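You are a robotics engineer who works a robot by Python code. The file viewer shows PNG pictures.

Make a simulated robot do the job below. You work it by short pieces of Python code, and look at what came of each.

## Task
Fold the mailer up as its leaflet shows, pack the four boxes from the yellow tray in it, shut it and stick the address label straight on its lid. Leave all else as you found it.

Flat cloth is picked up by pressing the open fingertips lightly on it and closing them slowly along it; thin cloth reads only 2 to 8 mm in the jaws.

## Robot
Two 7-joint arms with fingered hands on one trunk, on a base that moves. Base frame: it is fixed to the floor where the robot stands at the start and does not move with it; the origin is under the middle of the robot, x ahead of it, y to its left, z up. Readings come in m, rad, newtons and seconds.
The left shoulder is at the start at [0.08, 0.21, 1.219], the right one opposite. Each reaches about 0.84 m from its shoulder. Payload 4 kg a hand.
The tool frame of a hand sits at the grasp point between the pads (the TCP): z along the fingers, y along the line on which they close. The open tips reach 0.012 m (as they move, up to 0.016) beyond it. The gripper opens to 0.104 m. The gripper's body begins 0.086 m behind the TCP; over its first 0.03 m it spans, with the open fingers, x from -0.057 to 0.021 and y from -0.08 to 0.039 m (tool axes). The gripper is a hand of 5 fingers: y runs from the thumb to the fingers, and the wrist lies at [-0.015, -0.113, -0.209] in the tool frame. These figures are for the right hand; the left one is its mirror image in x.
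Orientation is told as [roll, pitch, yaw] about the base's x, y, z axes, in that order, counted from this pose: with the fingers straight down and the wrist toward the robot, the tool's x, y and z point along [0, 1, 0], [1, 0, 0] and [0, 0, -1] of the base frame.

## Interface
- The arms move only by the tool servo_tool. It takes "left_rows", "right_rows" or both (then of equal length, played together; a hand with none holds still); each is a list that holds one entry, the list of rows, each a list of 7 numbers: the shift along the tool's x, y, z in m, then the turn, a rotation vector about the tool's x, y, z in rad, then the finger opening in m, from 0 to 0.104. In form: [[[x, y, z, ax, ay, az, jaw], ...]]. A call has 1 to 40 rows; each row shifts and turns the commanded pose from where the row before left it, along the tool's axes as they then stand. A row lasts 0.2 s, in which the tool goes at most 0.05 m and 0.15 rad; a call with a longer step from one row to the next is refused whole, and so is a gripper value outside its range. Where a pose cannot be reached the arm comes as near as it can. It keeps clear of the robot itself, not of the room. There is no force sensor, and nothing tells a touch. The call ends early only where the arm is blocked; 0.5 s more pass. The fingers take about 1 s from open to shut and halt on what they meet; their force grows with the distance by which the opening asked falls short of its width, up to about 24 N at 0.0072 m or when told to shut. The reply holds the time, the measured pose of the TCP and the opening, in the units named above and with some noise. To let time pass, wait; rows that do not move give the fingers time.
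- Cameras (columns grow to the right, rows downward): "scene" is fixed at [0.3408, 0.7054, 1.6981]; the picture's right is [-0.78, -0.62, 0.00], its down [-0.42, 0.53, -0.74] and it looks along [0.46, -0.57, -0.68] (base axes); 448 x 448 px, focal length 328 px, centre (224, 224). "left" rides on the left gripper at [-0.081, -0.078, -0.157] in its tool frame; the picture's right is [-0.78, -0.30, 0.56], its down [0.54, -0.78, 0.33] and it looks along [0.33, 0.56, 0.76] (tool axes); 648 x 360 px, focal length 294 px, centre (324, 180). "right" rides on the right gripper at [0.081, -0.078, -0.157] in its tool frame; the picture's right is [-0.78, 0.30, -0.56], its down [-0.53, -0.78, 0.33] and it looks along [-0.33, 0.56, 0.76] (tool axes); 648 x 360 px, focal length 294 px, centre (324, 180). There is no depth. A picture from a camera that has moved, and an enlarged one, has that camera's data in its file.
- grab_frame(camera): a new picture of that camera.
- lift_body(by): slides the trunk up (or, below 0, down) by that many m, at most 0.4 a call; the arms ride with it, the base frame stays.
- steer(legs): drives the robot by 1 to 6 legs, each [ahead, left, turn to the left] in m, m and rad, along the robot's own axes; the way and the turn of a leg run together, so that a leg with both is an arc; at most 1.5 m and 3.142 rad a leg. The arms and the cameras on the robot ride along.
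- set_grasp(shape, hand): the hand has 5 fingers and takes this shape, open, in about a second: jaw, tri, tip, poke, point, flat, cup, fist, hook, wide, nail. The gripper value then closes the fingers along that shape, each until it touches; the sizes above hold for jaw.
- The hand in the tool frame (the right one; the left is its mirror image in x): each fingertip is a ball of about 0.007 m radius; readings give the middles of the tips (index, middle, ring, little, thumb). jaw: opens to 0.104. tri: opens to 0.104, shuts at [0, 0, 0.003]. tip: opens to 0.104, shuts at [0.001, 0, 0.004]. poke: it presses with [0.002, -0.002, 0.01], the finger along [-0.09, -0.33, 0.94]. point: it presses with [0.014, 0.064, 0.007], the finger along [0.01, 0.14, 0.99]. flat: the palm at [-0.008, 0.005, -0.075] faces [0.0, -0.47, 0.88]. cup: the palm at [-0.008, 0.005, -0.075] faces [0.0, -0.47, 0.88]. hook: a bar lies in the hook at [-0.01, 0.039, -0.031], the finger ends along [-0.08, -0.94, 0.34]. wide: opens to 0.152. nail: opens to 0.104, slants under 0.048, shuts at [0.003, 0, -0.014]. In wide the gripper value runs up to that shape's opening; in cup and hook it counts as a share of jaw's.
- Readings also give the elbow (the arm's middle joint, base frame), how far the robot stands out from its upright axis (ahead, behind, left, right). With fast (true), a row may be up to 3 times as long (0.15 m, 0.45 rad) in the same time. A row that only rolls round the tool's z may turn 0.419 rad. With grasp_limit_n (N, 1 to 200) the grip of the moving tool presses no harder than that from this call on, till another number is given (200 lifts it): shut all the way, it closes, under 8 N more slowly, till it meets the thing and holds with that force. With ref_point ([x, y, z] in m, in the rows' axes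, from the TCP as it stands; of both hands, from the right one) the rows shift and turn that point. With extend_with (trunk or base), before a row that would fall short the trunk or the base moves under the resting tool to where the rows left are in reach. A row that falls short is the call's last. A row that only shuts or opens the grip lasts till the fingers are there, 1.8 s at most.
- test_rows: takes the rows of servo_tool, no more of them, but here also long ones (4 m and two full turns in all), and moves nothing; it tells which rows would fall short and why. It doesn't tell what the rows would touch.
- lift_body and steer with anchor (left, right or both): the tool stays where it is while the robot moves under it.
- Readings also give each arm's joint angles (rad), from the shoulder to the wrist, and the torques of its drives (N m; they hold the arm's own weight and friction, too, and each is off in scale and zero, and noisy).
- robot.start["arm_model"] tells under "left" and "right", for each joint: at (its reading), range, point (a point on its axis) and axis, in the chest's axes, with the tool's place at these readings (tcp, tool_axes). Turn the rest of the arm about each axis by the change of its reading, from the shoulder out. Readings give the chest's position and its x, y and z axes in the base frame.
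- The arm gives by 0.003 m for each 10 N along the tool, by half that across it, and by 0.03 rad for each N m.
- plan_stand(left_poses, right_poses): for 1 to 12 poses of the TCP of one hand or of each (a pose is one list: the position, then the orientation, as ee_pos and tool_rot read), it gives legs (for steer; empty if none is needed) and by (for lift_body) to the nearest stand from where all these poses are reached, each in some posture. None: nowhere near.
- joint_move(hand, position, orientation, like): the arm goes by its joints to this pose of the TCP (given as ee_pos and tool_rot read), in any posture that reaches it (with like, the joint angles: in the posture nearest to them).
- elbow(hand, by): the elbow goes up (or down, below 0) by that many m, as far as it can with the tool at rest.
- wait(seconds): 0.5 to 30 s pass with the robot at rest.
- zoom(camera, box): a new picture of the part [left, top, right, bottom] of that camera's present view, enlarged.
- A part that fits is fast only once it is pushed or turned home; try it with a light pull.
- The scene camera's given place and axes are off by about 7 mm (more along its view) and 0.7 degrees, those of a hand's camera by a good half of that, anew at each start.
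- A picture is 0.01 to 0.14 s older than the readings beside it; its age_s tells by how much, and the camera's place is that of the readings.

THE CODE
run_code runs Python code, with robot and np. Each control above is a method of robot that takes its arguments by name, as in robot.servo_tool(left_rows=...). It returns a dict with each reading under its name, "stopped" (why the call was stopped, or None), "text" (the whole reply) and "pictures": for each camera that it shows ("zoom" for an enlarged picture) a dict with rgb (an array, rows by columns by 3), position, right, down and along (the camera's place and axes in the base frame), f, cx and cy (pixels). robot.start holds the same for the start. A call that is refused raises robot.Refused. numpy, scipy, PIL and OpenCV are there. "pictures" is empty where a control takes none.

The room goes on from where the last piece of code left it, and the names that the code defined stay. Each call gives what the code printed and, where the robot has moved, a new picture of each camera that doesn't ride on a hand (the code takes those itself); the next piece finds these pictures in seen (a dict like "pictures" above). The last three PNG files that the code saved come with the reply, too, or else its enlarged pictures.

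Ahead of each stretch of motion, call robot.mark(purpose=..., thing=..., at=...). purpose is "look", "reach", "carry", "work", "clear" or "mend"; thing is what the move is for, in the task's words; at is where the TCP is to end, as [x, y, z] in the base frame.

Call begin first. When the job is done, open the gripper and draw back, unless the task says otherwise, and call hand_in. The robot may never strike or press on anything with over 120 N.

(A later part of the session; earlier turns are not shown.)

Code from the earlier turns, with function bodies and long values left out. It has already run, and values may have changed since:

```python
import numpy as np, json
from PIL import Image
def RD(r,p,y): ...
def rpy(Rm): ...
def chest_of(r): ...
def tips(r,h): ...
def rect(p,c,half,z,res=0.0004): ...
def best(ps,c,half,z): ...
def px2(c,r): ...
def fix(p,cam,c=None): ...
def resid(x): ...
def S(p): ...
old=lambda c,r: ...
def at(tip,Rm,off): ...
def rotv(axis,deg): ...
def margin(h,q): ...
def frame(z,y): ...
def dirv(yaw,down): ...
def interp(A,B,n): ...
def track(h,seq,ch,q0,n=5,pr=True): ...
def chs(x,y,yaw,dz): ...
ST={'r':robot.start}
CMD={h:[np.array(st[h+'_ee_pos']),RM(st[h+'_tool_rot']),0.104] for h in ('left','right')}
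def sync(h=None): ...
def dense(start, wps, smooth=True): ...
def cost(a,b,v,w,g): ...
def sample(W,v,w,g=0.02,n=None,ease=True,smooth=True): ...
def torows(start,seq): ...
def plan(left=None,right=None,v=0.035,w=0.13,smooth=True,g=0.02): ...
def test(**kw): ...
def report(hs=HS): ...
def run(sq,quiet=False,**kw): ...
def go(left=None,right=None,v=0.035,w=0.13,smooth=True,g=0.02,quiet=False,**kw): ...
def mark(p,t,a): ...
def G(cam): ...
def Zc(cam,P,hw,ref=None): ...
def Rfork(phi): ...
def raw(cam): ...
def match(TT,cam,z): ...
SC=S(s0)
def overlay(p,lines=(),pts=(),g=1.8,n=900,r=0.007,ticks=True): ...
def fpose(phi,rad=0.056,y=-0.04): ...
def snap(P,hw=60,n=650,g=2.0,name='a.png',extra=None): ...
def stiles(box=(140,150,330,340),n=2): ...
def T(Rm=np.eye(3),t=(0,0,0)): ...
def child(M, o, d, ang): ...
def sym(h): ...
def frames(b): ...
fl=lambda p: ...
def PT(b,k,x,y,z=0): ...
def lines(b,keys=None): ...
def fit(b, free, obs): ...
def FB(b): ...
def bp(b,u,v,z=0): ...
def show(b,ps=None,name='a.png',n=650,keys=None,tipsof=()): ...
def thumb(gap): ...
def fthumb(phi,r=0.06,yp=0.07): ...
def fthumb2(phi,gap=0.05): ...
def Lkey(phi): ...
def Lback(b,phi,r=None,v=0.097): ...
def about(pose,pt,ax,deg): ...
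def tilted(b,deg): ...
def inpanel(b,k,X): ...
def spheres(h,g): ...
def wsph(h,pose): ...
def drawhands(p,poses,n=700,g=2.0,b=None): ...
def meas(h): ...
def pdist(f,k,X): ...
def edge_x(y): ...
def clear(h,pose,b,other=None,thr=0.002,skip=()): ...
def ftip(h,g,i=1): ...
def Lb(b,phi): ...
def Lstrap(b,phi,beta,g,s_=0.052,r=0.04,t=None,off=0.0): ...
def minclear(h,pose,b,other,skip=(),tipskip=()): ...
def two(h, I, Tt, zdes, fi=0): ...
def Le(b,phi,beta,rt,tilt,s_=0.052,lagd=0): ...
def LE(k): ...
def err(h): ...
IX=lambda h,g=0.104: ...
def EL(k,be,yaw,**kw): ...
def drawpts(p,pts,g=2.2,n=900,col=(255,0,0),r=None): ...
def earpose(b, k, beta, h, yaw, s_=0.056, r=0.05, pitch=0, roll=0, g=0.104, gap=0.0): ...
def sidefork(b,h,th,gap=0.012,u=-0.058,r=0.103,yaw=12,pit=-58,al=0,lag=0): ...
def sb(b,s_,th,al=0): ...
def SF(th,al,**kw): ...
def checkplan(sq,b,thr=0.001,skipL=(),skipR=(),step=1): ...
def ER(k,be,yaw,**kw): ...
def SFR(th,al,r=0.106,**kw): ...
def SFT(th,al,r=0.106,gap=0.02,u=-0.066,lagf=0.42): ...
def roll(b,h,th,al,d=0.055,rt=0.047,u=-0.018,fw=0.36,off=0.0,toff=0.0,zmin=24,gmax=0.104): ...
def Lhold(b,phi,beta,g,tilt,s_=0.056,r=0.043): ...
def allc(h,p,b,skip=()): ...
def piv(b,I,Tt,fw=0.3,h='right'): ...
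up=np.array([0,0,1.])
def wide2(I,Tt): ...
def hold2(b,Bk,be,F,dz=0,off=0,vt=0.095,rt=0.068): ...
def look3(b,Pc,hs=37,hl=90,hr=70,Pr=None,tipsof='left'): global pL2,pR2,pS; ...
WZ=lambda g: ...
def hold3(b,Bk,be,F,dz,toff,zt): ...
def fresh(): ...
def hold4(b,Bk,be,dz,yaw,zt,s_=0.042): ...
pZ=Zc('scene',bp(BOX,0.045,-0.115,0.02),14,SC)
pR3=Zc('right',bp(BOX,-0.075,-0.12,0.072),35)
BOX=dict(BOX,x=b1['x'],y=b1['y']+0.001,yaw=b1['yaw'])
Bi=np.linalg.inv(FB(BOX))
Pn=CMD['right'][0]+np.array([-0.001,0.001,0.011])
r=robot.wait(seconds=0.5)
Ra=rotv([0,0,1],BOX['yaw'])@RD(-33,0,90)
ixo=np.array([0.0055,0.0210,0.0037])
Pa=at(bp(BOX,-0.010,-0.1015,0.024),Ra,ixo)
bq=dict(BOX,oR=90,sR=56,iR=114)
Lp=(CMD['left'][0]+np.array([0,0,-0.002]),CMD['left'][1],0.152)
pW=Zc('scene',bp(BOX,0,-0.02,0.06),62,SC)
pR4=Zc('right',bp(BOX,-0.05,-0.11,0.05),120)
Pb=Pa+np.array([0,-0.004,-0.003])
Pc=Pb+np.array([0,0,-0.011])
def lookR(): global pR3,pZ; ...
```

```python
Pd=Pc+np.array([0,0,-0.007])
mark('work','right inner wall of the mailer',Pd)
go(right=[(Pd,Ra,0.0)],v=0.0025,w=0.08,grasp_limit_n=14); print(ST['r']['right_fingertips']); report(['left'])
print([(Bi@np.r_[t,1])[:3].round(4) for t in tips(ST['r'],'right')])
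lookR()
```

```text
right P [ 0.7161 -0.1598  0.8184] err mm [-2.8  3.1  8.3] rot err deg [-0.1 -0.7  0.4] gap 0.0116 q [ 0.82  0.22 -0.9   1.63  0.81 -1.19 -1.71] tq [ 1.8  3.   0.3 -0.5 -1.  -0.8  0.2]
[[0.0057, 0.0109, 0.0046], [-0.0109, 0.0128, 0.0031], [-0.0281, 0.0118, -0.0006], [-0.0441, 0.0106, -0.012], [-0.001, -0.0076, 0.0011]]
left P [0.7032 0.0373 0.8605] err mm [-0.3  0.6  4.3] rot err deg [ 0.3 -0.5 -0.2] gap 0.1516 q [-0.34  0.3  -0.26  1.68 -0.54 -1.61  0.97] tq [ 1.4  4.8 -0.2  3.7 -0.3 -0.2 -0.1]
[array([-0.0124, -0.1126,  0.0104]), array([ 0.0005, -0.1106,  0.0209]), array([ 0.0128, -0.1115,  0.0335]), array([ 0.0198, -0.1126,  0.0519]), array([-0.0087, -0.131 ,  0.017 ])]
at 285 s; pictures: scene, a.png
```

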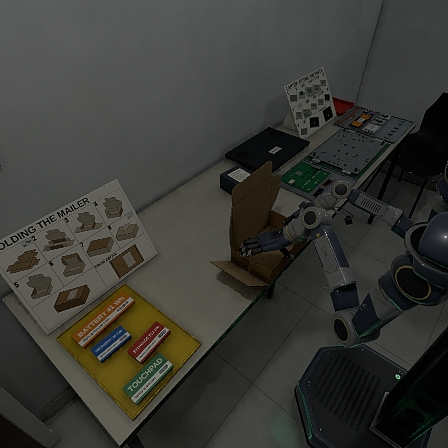

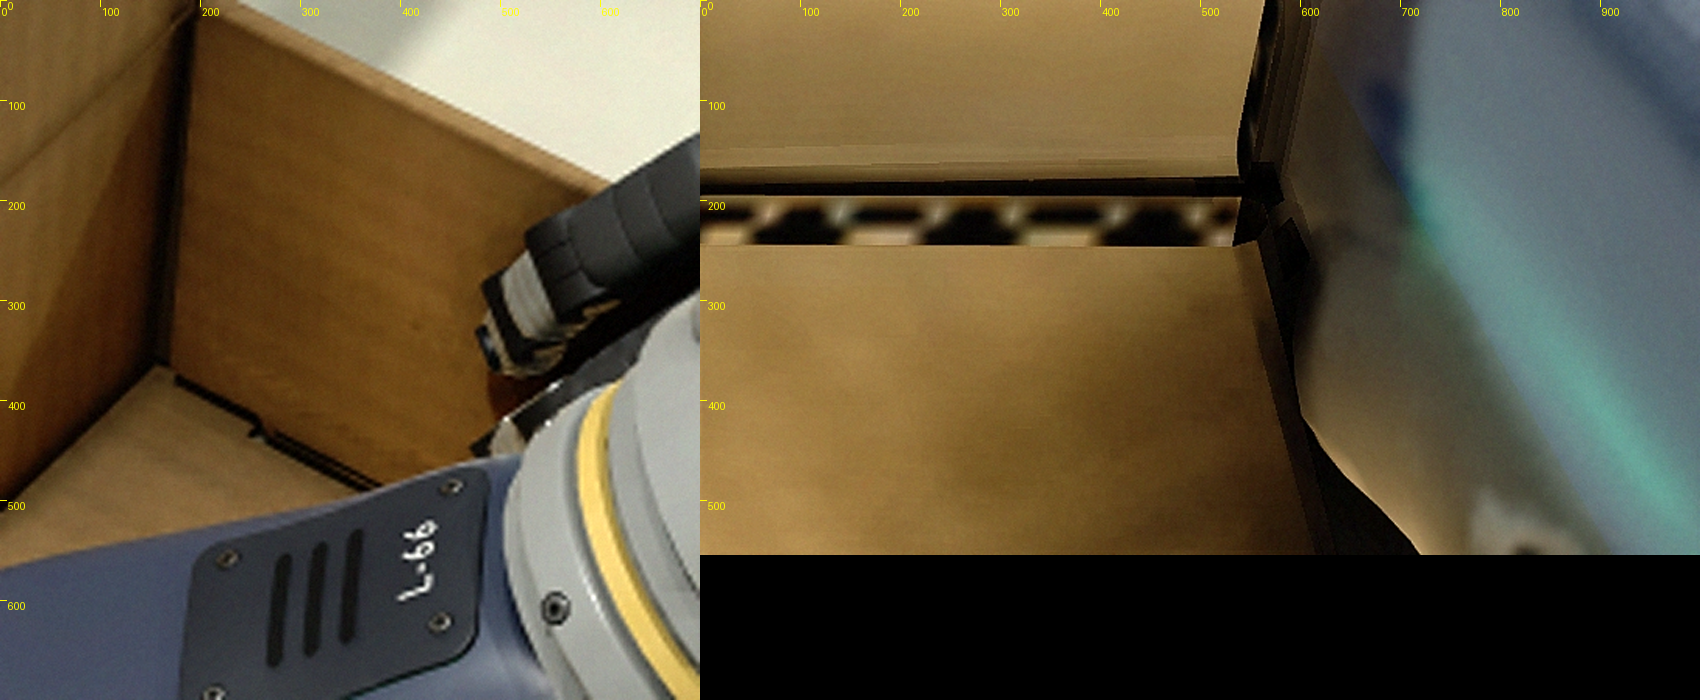

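```python
ixo=np.array([0.0057,0.0109,0.0046])
Ic=Pd+Ra@ixo
Rb=rotv([0,0,1],BOX['yaw'])@RD(-45,0,90)
Pe=at(Ic+np.array([0.002,0,0.005]),Rb,ixo)
print(clear('right',(Pe+np.array([0,0,0.008]),Rb,0.009),dict(bq,sR=90,iR=90),(meas('left')[0],meas('left')[1],0.104),thr=0.008))
test(right=[(Pe,Rb,0.0)])
mark('work','right inner wall of the mailer',Pe)
go(right=[(Pe,Rb,0.0)],v=0.0025,w=0.05,grasp_limit_n=10); print(ST['r']['right_fingertips']); report(['left'])
print([(Bi@np.r_[t,1])[:3].round(4) for t in tips(ST['r'],'right')])
lookR()
```

```text
base:itip 8, F:palm1 -6, eFR:palm1 -7, eBR:ltip 0, oR:palm1 -9, sR:palm1 -10, iR:palm1 -9
2 rows; every row is in reach
right fingertips at the last pose, as now bent (base frame): [[0.716, -0.15, 0.809], [0.728, -0.149, 0.822], [0.738, -0.15, 0.836], [0.74, -0.151, 0.856], [0.719, -0.169, 0.816]]
right P [ 0.7181 -0.1592  0.8237] err mm [-1.3  3.7  8.3] rot err deg [ 0.1  3.6 -0.7] gap 0.0114 q [ 0.88  0.09 -0.89  1.7   0.76 -1.12 -1.88] tq [ 2.9  0.4  0.8 -0.3 -1.6 -1.6 -0.8]
[[0.0057, 0.0109, 0.0046], [-0.0109, 0.0128, 0.0031], [-0.0281, 0.0118, -0.0006], [-0.0427, 0.0111, -0.0115], [0.0007, -0.0088, 0.0019]]
left P [0.7031 0.0371 0.8618] err mm [-0.4  0.4  5.6] rot err deg [ 0.5 -1.1 -0.2] gap 0.1517 q [-0.34  0.3  -0.26  1.69 -0.55 -1.61  0.98] tq [ 2.5  4.6  0.6  2.8 -0.3  0.  -0.1]
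[array([-0.0093, -0.1119,  0.0155]), array([ 0.0022, -0.1101,  0.0276]), array([ 0.0126, -0.1113,  0.0417]), array([ 0.0164, -0.112 ,  0.0596]), array([-0.0076, -0.1316,  0.0208])]
at 286 s; pictures: scene, a.png
```

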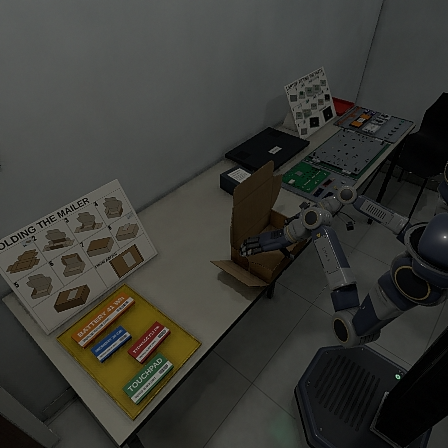

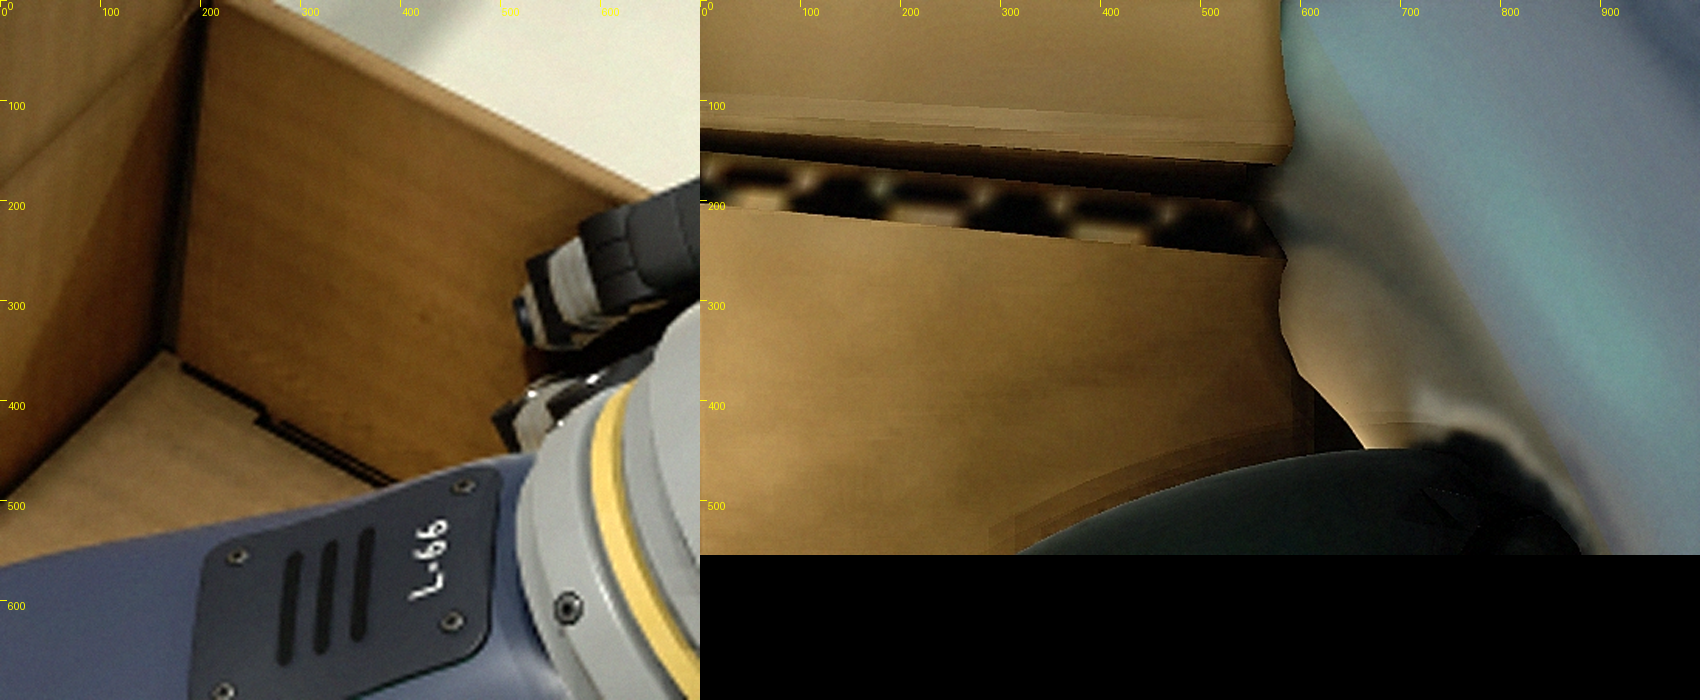

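```python
Rc=rotv([0,0,1],BOX['yaw'])@RD(-37,0,90)
Pf=at(bp(BOX,-0.0095,-0.1140,0.0095),Rc,ixo)
mark('work','right inner wall of the mailer',Pf)
go(right=[(Pf,Rc,0.0)],v=0.003,w=0.06,grasp_limit_n=200); print(ST['r']['right_fingertips'])
print([(Bi@np.r_[t,1])[:3].round(4) for t in tips(ST['r'],'right')])
L1=(CMD['left'][0]+np.array([0,0,0.016]),CMD['left'][1],0.152)
mark('clear','front and back walls of the mailer',L1[0])
go(left=[L1],v=0.006)
pW=Zc('scene',bp(BOX,0,-0.02,0.06),62,SC); pZ=Zc('scene',bp(BOX,0.045,-0.115,0.03),14,SC)
Image.fromarray(np.hstack([overlay(pW,lines(bq),[],n=900,g=2.4),overlay(pZ,[],[],n=900,g=3.0)])).save('a.png')
```

```text
right P [ 0.7152 -0.1592  0.8214] err mm [-3.3  2.1  3.8] rot err deg [-0.5 -0.6  0.4] gap 0.0074 q [ 0.85  0.16 -0.9   1.68  0.77 -1.16 -1.79] tq [ 1.9  2.7  0.7  2.6 -0.1 -0.5  0.3]
[[0.0068, 0.0102, 0.0046], [-0.011, 0.0106, 0.0028], [-0.028, 0.0106, 0.0], [-0.043, 0.0108, -0.011], [0.0015, -0.0082, 0.0023]]
[array([-0.0137, -0.1128,  0.0125]), array([-0.0007, -0.1122,  0.0248]), array([ 0.011 , -0.112 ,  0.0374]), array([ 0.0162, -0.1116,  0.0553]), array([-0.0108, -0.1311,  0.0177])]
left P [0.7039 0.0385 0.8722] err mm [ 0.4  1.8 -0. ] rot err deg [-0.   0.1 -0.1] gap 0.1517 q [-0.34  0.33 -0.25  1.71 -0.53 -1.65  0.94] tq [ 1.3  8.6 -0.3  5.5 -0.8  0.5 -0.1]
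at 289 s; pictures: scene, a.png
```

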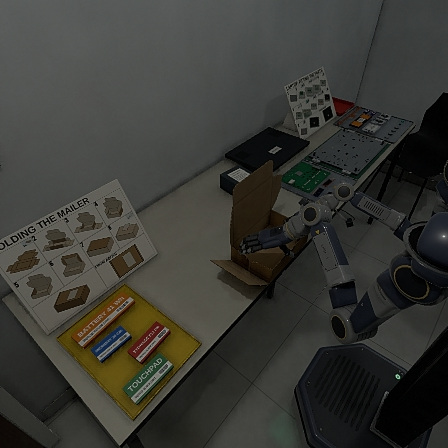

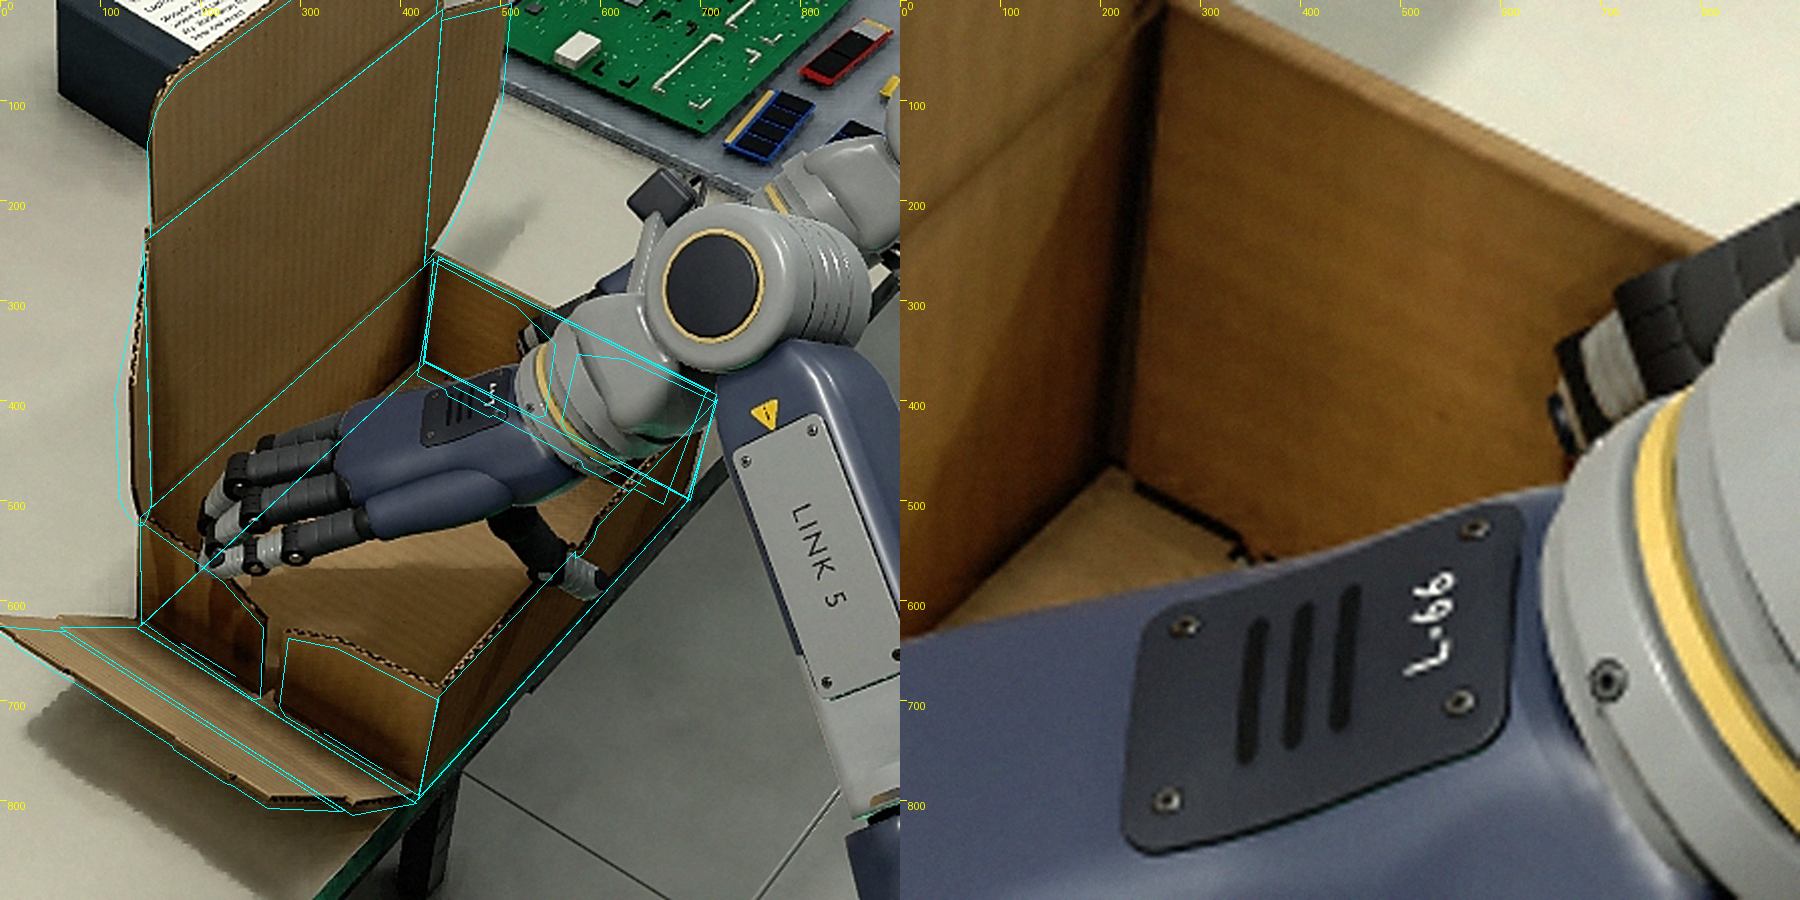

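```python
RL=rotv([0,0,1],BOX['yaw'])@RD(0,-4,-90)
Wm=(bp(BOX,-0.02,0.05,0.125),rotv([0,0,1],BOX['yaw'])@RD(0,-4,-10),0.09)
Wl=(bp(BOX,0.018,-0.055,0.122),RL,0.0)
Wp=(bp(BOX,0.022,-0.1225,0.104),RL,0.0)
bq=dict(BOX,oR=90,sR=55,iR=124)
sq=plan(left=[(CMD['left'][0]+np.array([0,0,0.02]),CMD['left'][1],0.135),Wm,Wl],v=0.03,w=0.14,g=0.018)
sqc={'left':[(p,r_,min(g_,0.104)) for p,r_,g_ in sq['left']]}
bad=checkplan(sqc,bq,thr=0.003)
print(clear('left',Wp,bq,meas('right'),thr=0.012)); print(clear('left',(Wp[0]-0.018*up,RL,0.0),bq,meas('right'),thr=0.012))
test(left=[Wm,Wl,Wp])
track('left',[(str(i),p[0],p[1]) for i,p in enumerate([Wm,Wl,Wp])],chest_of(ST['r']),ST['r']['left_joint angles'])
```

```text
18 rows 0 l F:ttip -4
lid:palm2 9, dR:lmcp 9, HAND:ttip 7
eBR:mtip 5, lid:palm2 8, tuck:wrist 12, dR:lmcp 9, oR:mtip -0, sR:ttip -2, iR:ttip -2, HAND:ttip -5
21 rows; every row is in reach
left fingertips at the last pose, as now bent (base frame): [[0.741, -0.239, 0.926], [0.758, -0.241, 0.924], [0.774, -0.242, 0.928], [0.793, -0.234, 0.947], [0.751, -0.074, 0.915]]
0 0.000 m0.40(j6) [-0.1801  0.3548 -0.2288  1.8722 -0.0717 -1.5192  0.2076] [0.3841 0.1554 0.9302 0.5874 0.0534 1.1268]
1 0.000 m0.39(j6) [-0.1501  0.8422 -0.234   1.0906  0.8489 -1.6128 -1.0862] [0.5078 0.1392 1.0042 0.7634 0.0355 1.1238]
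2 0.000 m0.43(j6) [-0.2863  0.9047 -0.253   0.9171  0.8323 -1.4531 -1.0605] [ 0.5147  0.1077  1.0179  0.766  -0.032   1.1058]
at 289 s; pictures: scene
```

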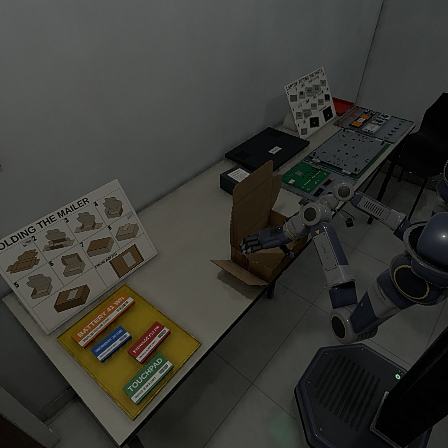

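```python
sq=plan(left=[(CMD['left'][0]+np.array([0,0,0.028]),CMD['left'][1],0.150),Wm,Wl],v=0.03,w=0.14,g=0.018)
mark('reach','spine of the right double wall',Wp[0])
run(sq); print(ST['r']['left_fingertips']); report(['right'])
pL2=Zc('left',bp(BOX,0.045,-0.119,0.005),54); pL3=Zc('left',bp(BOX,0.02,-0.119,0.04),130)
pZ=Zc('scene',bp(BOX,0.02,-0.115,0.03),30,SC)
Image.fromarray(np.vstack([overlay(pL2,[],[],n=1100,g=2.4),overlay(pL3,[],[],n=1100,g=2.4)])).save('a.png')
Image.fromarray(overlay(pZ,[],[],n=900,g=3.0)).save('b.png')
```

```text
left P [ 0.7459 -0.0909  0.9246] err mm [0.2 1.1 1.6] rot err deg [-0.1 -0.2  0. ] gap 0.0 q [-0.13  0.84 -0.25  1.12  0.86 -1.62 -1.08] tq [ 1.3 12.7  0.9  6.   0.6  0.4 -0. ]
[[-0.0056, 0.0044, 0.0036], [0.0106, 0.004, 0.0034], [0.0271, 0.0056, 0.0013], [0.0424, 0.0057, -0.0126], [0.0005, -0.0075, 0.0033]]
right P [ 0.7152 -0.1597  0.8213] err mm [-3.3  1.6  3.7] rot err deg [-0.3 -0.4  0.5] gap 0.0073 q [ 0.85  0.15 -0.89  1.68  0.78 -1.17 -1.8 ] tq [ 0.8  3.1  0.3  2.4  0.1 -0.   0.2]
at 293 s; pictures: scene, a.png, b.png
```

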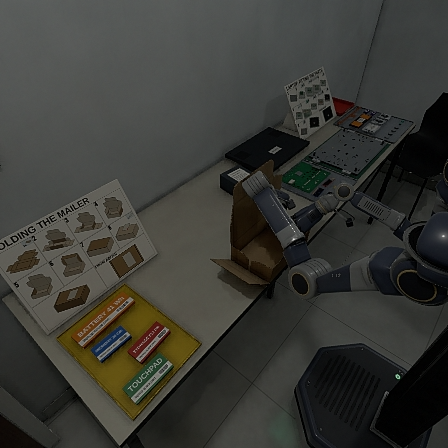

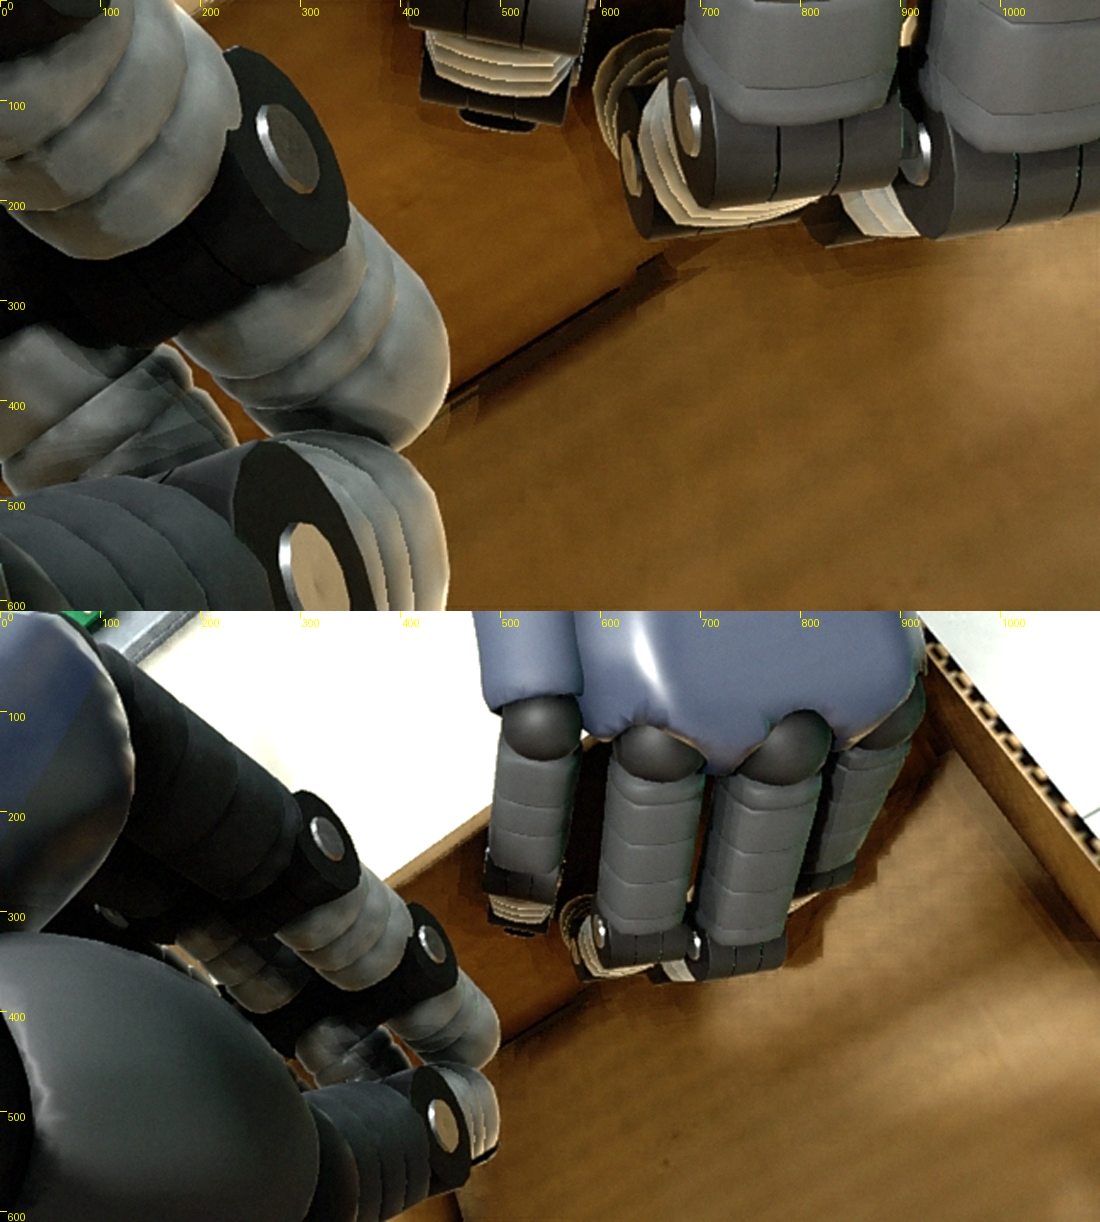

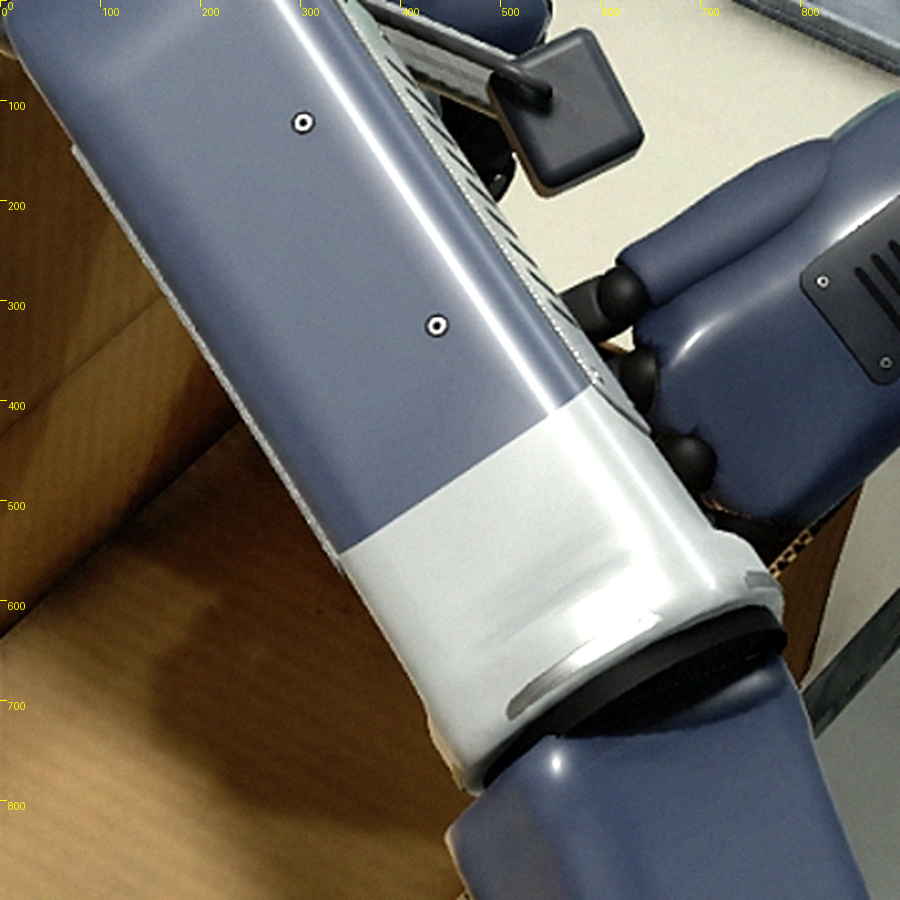

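```python
ims=[Zc('left',bp(BOX,0.040,-0.119,0.002),30) for _ in range(6)]
print(ims[0]['f'],np.linalg.norm(ims[0]['position']-bp(BOX,0.04,-0.119,0)))
avg=np.mean([i['rgb'].astype(float) for i in ims],0); q=dict(ims[0],rgb=avg.astype(np.uint8))
h,w=avg.shape[:2]; a=(np.clip(avg/avg.reshape(-1,3).max(0).max(),0,1)**0.45*255).astype(np.uint8)
q2=dict(q,rgb=a)
Image.fromarray(np.vstack([overlay(q2,[],[],n=1200,g=1.0),overlay(q2,lines(dict(bq,y=bq['y']-0.001)),[],n=1200,g=1.0)])).save('a.png')
```

```text
3114.3 0.33312742716299987
at 293 s; pictures: a.png
```

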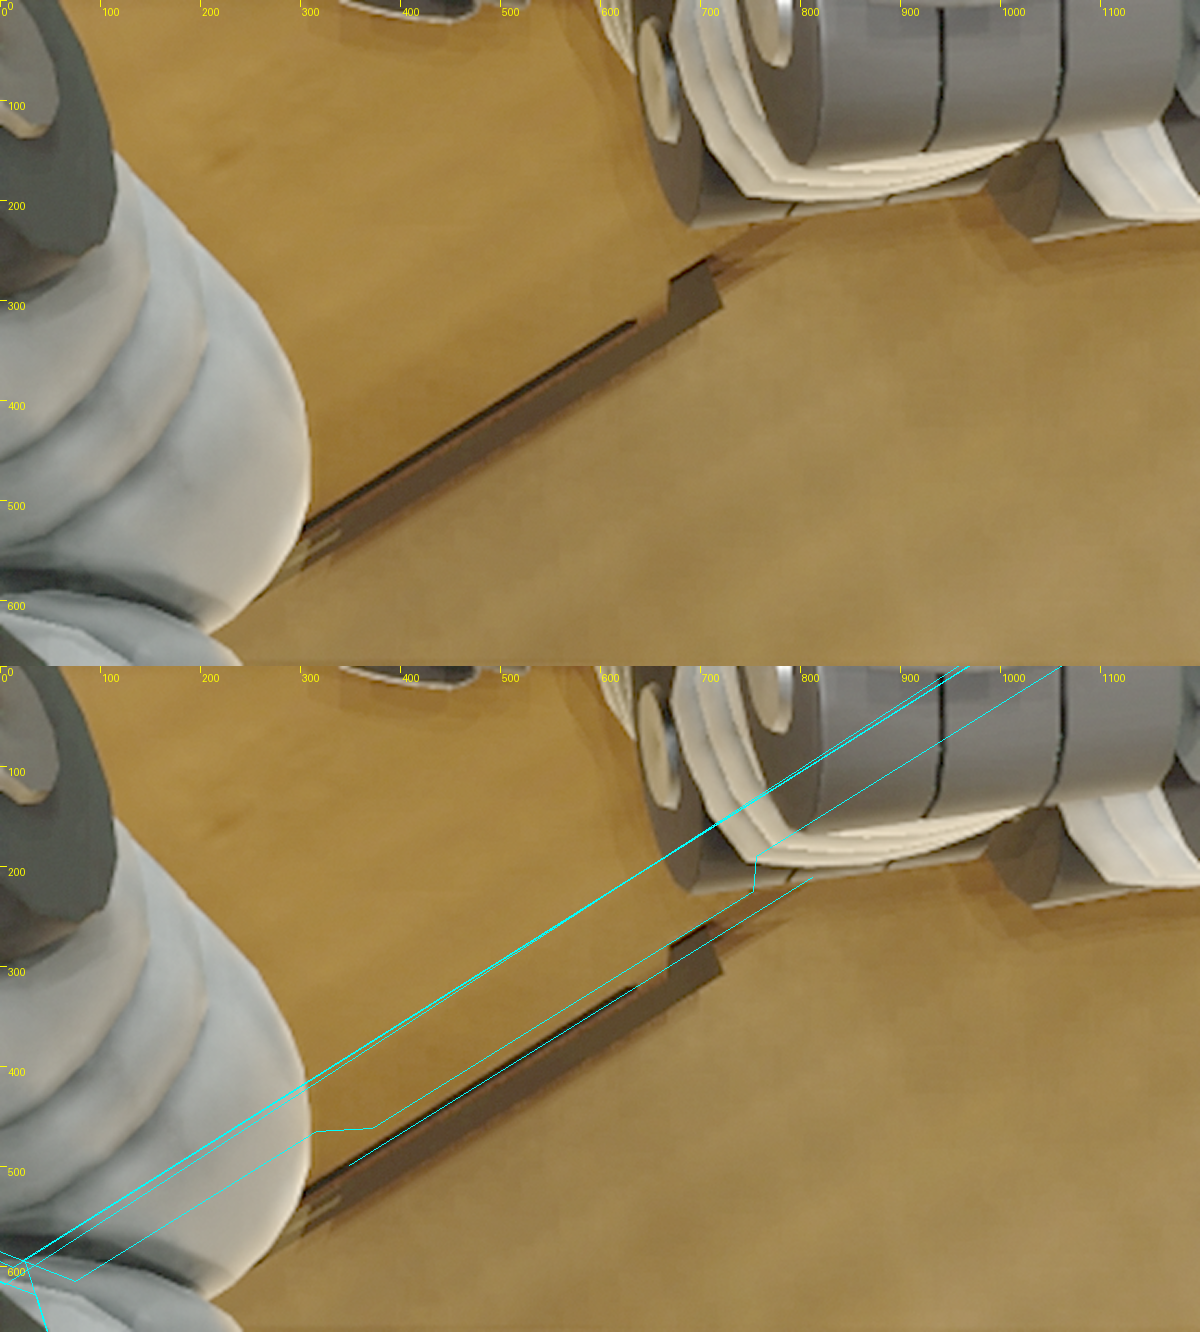

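```python
Wp=(bp(BOX,0.024,-0.1232,0.106),RL,0.0); Wq=(bp(BOX,0.024,-0.1232,0.0895),RL,0.0); Wr=(bp(BOX,0.024,-0.1232,0.0770),RL,0.0)
mark('work','spine of the right double wall',Wr[0])
go(left=[(Wp[0]+np.array([0,0.012,0.006]),RL,0.0),Wp,(Wq[0]+0.003*up,RL,0.0)],v=0.015)
pR3=Zc('right',bp(BOX,-0.07,-0.124,0.072),55); pL2=Zc('left',bp(BOX,0.024,-0.121,0.08),70)
im0=np.hstack([overlay(pR3,[],[],n=800,g=3.0),overlay(pL2,[],[],n=800,g=2.4)])
go(left=[Wr],v=0.003); report(['right']); print(ST['r']['left_fingertips'],ST['r']['right_fingertips'])
pR3=Zc('right',bp(BOX,-0.07,-0.124,0.072),55); pL2=Zc('left',bp(BOX,0.024,-0.121,0.08),70)
Image.fromarray(np.vstack([im0,np.hstack([overlay(pR3,[],[],n=800,g=3.0),overlay(pL2,[],[],n=800,g=2.4)])])).save('a.png')
```

```text
left P [ 0.7492 -0.161   0.894 ] err mm [-1.1 -0.7  0.5] rot err deg [-0.1 -0.2  0.1] gap 0.0 q [-0.28  0.89 -0.27  0.92  0.84 -1.43 -1.07] tq [ 1.2 13.7  0.9  6.6  0.6  0.4 -0. ]
left P [ 0.7511 -0.1636  0.8871] err mm [ 0.8 -3.3  9.1] rot err deg [-0.7 -0.6  0. ] gap 0.0 q [-0.28  0.88 -0.27  0.9   0.85 -1.4  -1.09] tq [ 2.3  7.5 -0.8  1.  -1.4 -0.5 -0.2]
right P [ 0.7158 -0.1616  0.8215] err mm [-2.7 -0.3  3.9] rot err deg [-0.4 -0.4  0.1] gap 0.0074 q [ 0.85  0.16 -0.9   1.67  0.78 -1.16 -1.79] tq [ 1.   3.4  0.3  2.6 -0.1 -0.3  0.2]
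[[-0.0078, 0.0039, 0.0046], [0.011, 0.0017, 0.0041], [0.0275, -0.0007, 0.0005], [0.0419, 0.0008, -0.0117], [0.0015, 0.0019, 0.0008]] [[0.0068, 0.0102, 0.0046], [-0.0111, 0.0095, 0.0031], [-0.0277, 0.0112, 0.0007], [-0.0423, 0.0104, -0.0117], [0.0008, -0.0073, 0.0006]]
at 298 s; pictures: scene, a.png
```

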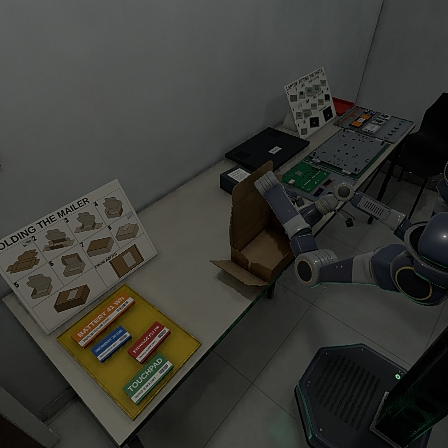

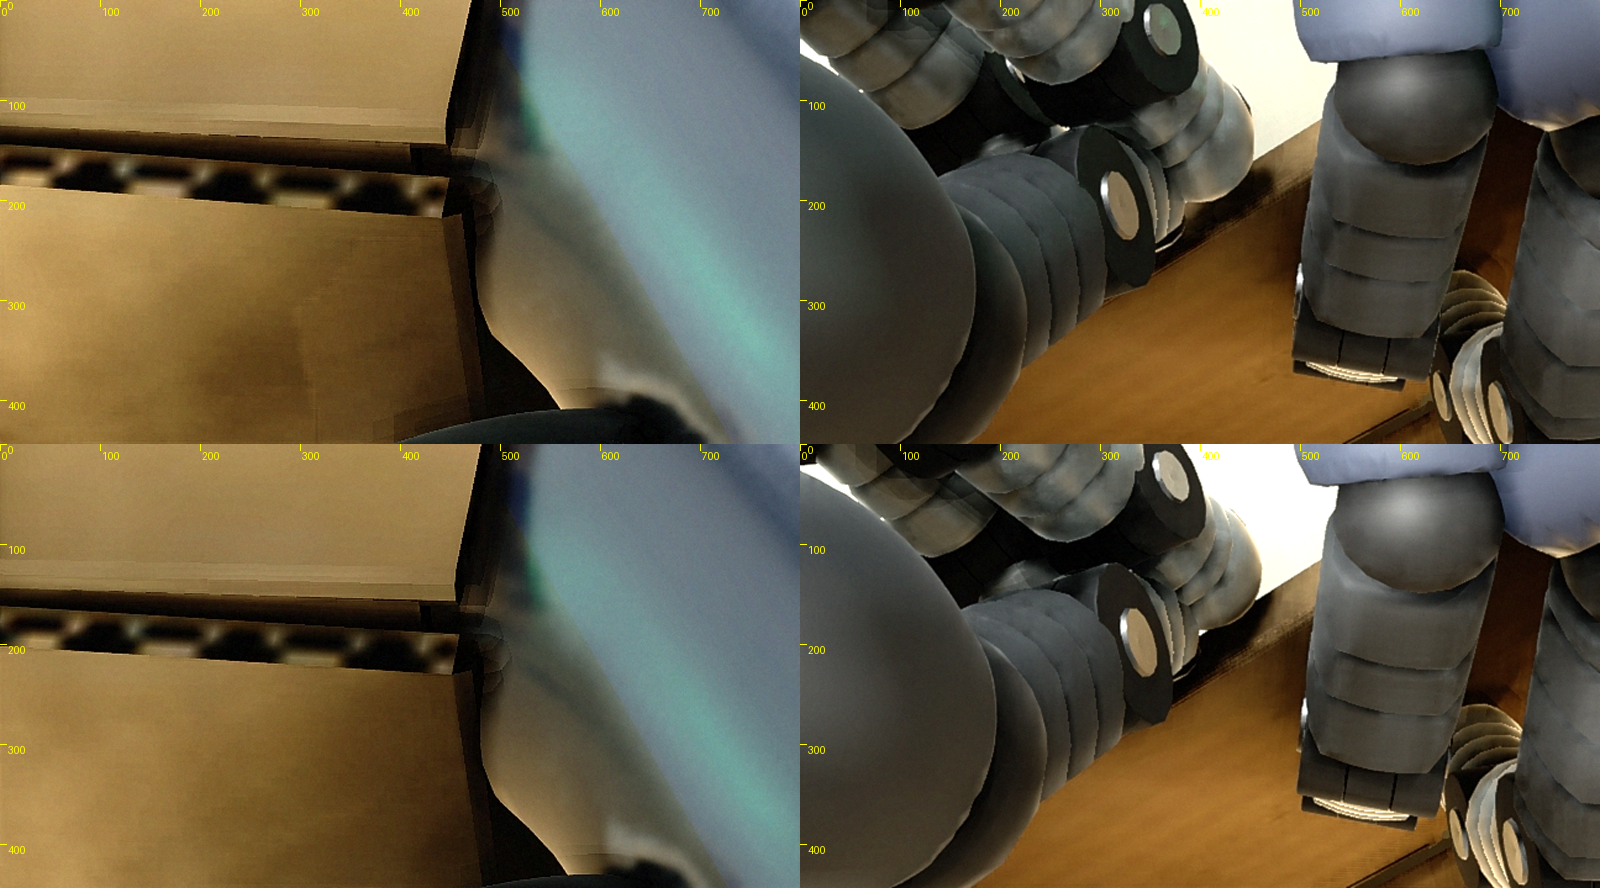

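```python
def avgz(cam,P,hw,n=4):
    ims=[Zc(cam,P,hw,SC if cam=='scene' else None) for _ in range(n)]
    avg=np.mean([i['rgb'].astype(float) for i in ims],0); a=(np.clip(avg/np.percentile(avg,99.5),0,1)**0.5*255).astype(np.uint8)
    return dict(ims[0],rgb=a)
qa=avgz('left',bp(BOX,0.012,-0.121,0.08),36); qb=avgz('left',bp(BOX,0.036,-0.119,0.002),30)
Image.fromarray(np.vstack([overlay(qa,lines(bq),tips(ST['r'],'left'),n=1100,g=1.0),overlay(qb,[],[],n=1100,g=1.0)])).save('a.png')
print([(Bi@np.r_[t,1])[:3].round(4) for t in tips(ST['r'],'left')]); print([(Bi@np.r_[t,1])[:3].round(4) for t in tips(ST['r'],'right')])
```

```text
[array([ 0.0171, -0.1308,  0.0818]), array([ 0.0359, -0.1285,  0.0823]), array([ 0.0524, -0.1258,  0.0858]), array([ 0.0667, -0.1263,  0.0982]), array([ 0.0264, -0.1285,  0.0855])]
[array([-0.0131, -0.1151,  0.0127]), array([ 0.0003, -0.1157,  0.0247]), array([ 0.012 , -0.1139,  0.0367]), array([ 0.016 , -0.1146,  0.0554]), array([-0.0107, -0.1326,  0.0196])]
at 298 s; pictures: a.png
```

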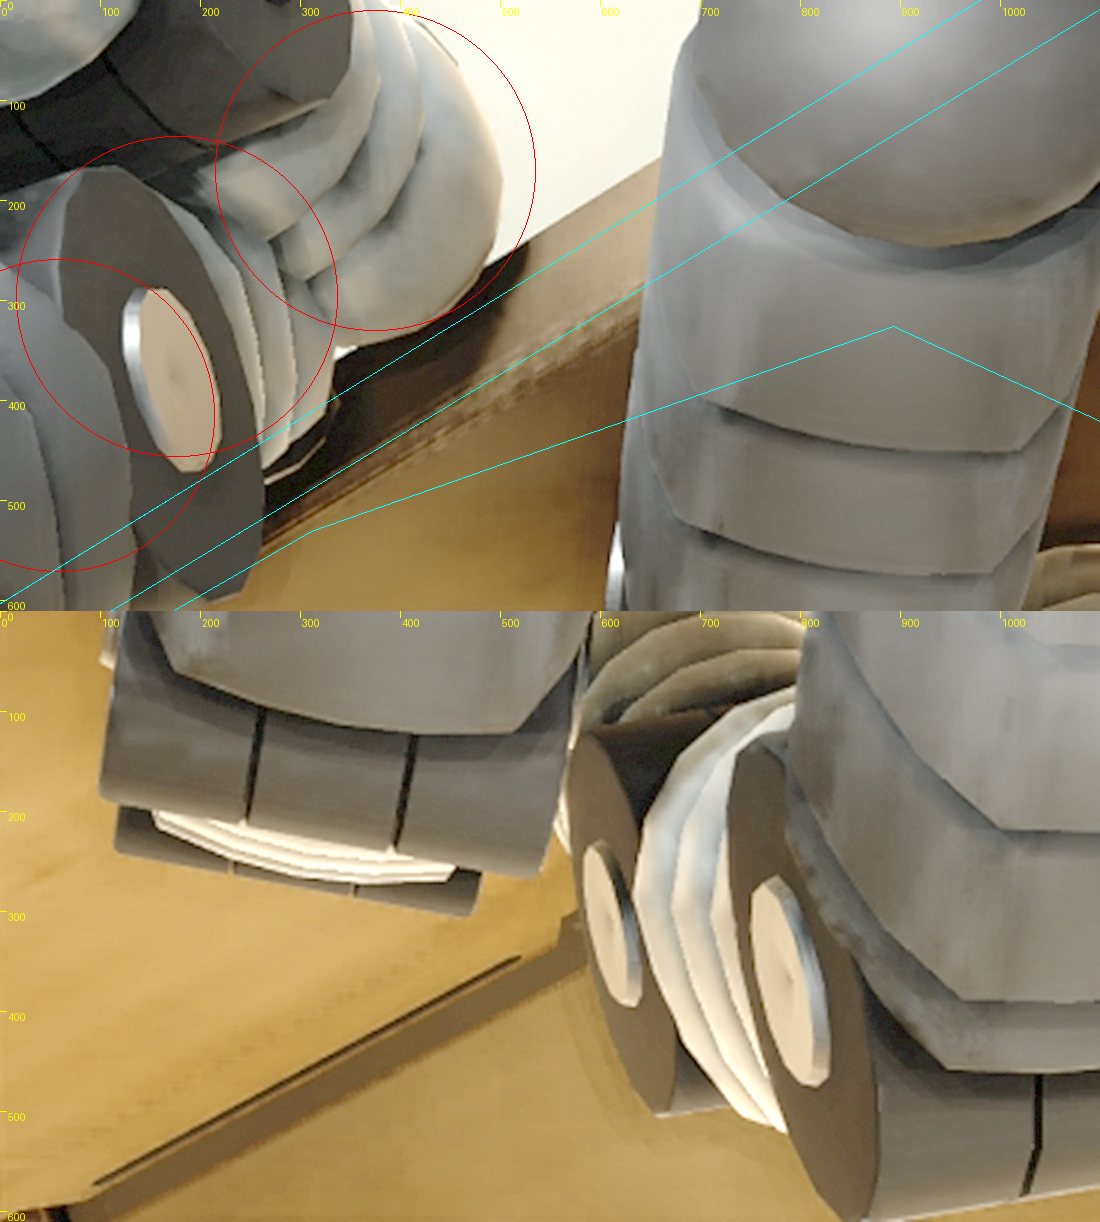

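```python
mo=np.array([0.011,0.022,0.0035])
tp_=lambda z:(at(bp(BOX,0.037,-0.1208,z),RL,mo),RL,0.03)
W1=(CMD['left'][0]+0.019*up,RL,0.012)
mark('work','spine of the right double wall',tp_(0.073)[0])
go(left=[W1,tp_(0.094),tp_(0.0895)],v=0.008,g=0.012); print([(Bi@np.r_[t,1])[:3].round(4) for t in tips(ST['r'],'left')])
qa=avgz('left',bp(BOX,0.012,-0.121,0.08),50,1); im0=overlay(qa,lines(bq),tips(ST['r'],'left'),n=800,g=1.0); qb=avgz('left',bp(BOX,0.036,-0.119,0.002),30,2); im1=overlay(qb,[],[],n=800,g=1.0)
go(left=[tp_(0.0745)],v=0.003); report(['right']); print([(Bi@np.r_[t,1])[:3].round(4) for t in tips(ST['r'],'left')],ST['r']['right_fingertips'])
qa=avgz('left',bp(BOX,0.012,-0.121,0.08),50,1); qb=avgz('left',bp(BOX,0.036,-0.119,0.002),30,2)
Image.fromarray(np.vstack([np.hstack([im0,im1]),np.hstack([overlay(qa,lines(bq),tips(ST['r'],'left'),n=800,g=1.0),overlay(qb,[],[],n=800,g=1.0)])])).save('a.png')
```

```text
left P [ 0.7528 -0.1358  0.8928] err mm [ 0.  -0.1  0.3] rot err deg [-0.2  0.  -0.1] gap 0.0303 q [-0.23  0.87 -0.26  0.95  0.85 -1.47 -1.1 ] tq [ 1.2 13.4  0.8  6.3  0.6  0.4 -0.1]
[array([ 0.0204, -0.1207,  0.0895]), array([ 0.0364, -0.1207,  0.0891]), array([ 0.0533, -0.1204,  0.0945]), array([ 0.0685, -0.1223,  0.1051]), array([ 0.0265, -0.0764,  0.0871])]
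left P [ 0.7542 -0.1376  0.8894] err mm [ 1.4 -1.9 11.9] rot err deg [-1.6 -0.4  0.1] gap 0.0292 q [-0.23  0.86 -0.25  0.94  0.86 -1.45 -1.13] tq [ 1.9  5.2 -1.7  0.1 -2.2 -0.4 -0.4]
right P [ 0.7159 -0.1619  0.8215] err mm [-2.6 -0.6  3.9] rot err deg [-0.3 -0.4  0.2] gap 0.0074 q [ 0.85  0.16 -0.89  1.67  0.78 -1.16 -1.79] tq [ 0.7  3.1  0.1  2.5  0.2 -0.4  0.2]
[array([ 0.0219, -0.1226,  0.0866]), array([ 0.0382, -0.1207,  0.0879]), array([ 0.0548, -0.122 ,  0.0918]), array([ 0.0699, -0.1236,  0.1025]), array([ 0.0279, -0.0783,  0.0831])] [[0.0068, 0.0102, 0.0046], [-0.0111, 0.0095, 0.0031], [-0.0277, 0.0112, 0.0007], [-0.0423, 0.0104, -0.0117], [0.0008, -0.0073, 0.0006]]
at 302 s; pictures: scene, a.png
```

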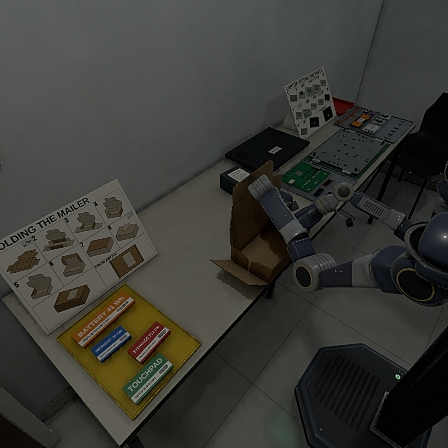

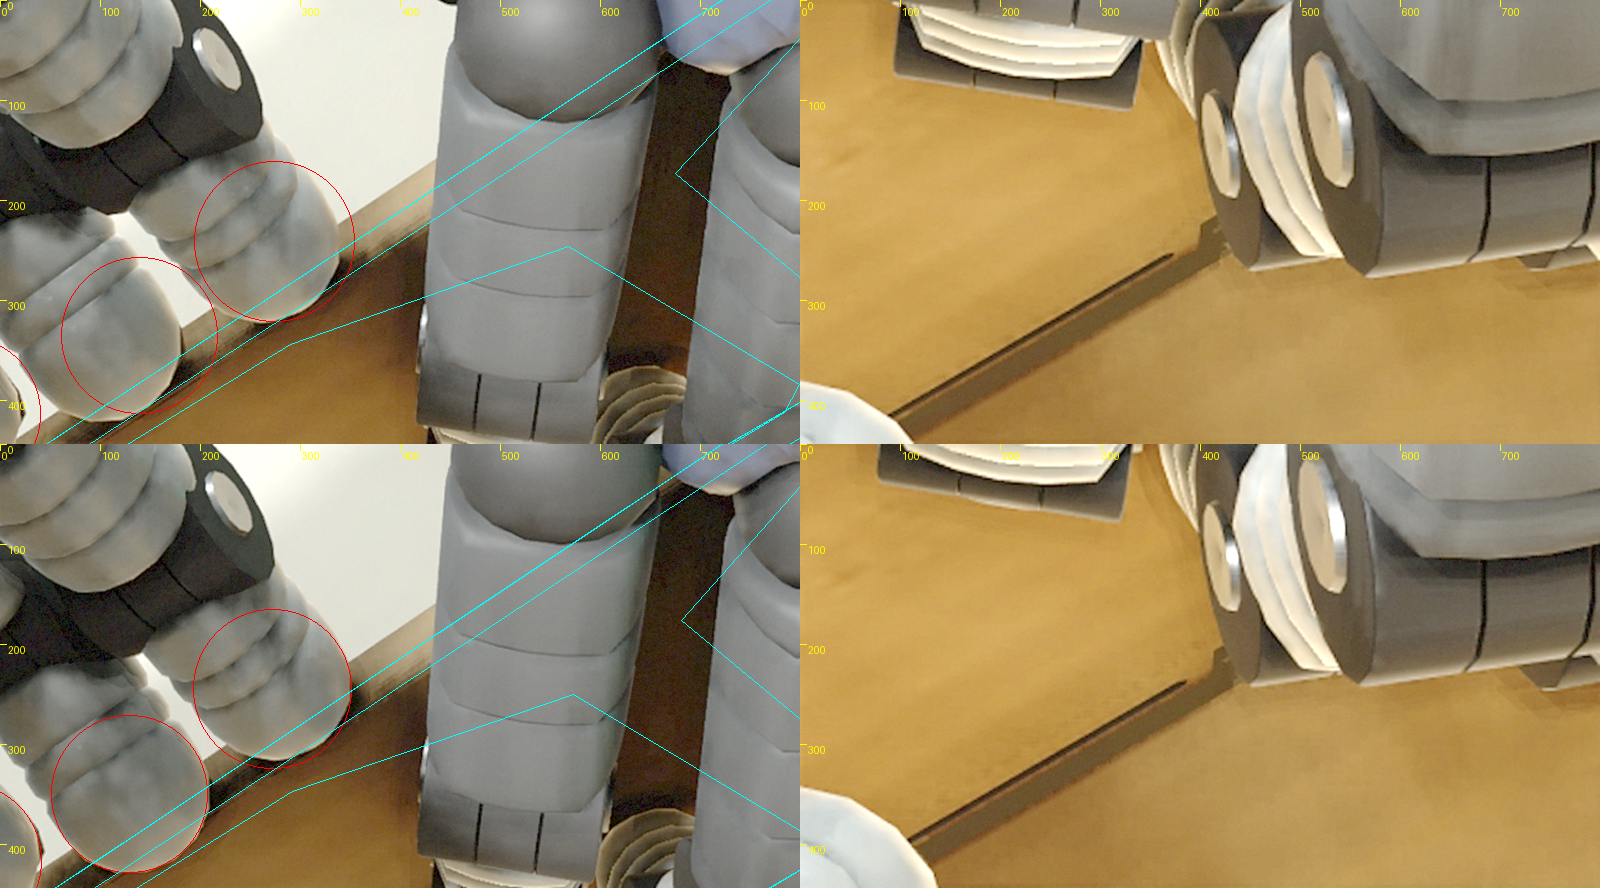

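```python
def snap():
    qa=avgz('left',bp(BOX,0.012,-0.121,0.08),50,1); qb=avgz('left',bp(BOX,0.036,-0.119,0.002),30,2); qc=Zc('right',bp(BOX,-0.082,-0.124,0.05),80)
    return np.hstack([overlay(qa,lines(bq),[],n=600,g=1.0),overlay(qb,[],[],n=600,g=1.0),overlay(qc,[],[],n=600,g=2.2)])
def sq_(h,lim,n=3,g=None):
    g=CMD[h][2] if g is None else g
    r=robot.servo_tool(**{h+'_rows':[[[0,0,0,0,0,0,g]]*n]},grasp_limit_n=lim); ST['r']=r; CMD[h][2]=g
    print(lim,r['right_fingertips'][0],r['right_fingertips'][4],r['right_finger_gap'],'left err',err('left').round(4),[(Bi@np.r_[t,1])[2].round(4) for t in tips(r,'left')[:2]]); return r
i0=snap(); sq_('right',7); i1=snap()
Image.fromarray(np.vstack([i0,i1])).save('a.png')
```

```text
7 [0.0049, 0.0096, 0.0038] [0.0008, -0.0096, 0.0023] 0.0088 left err [ 0.0013 -0.0009  0.0105] [np.float64(0.0858), np.float64(0.0865)]
at 303 s; pictures: scene, a.png
```

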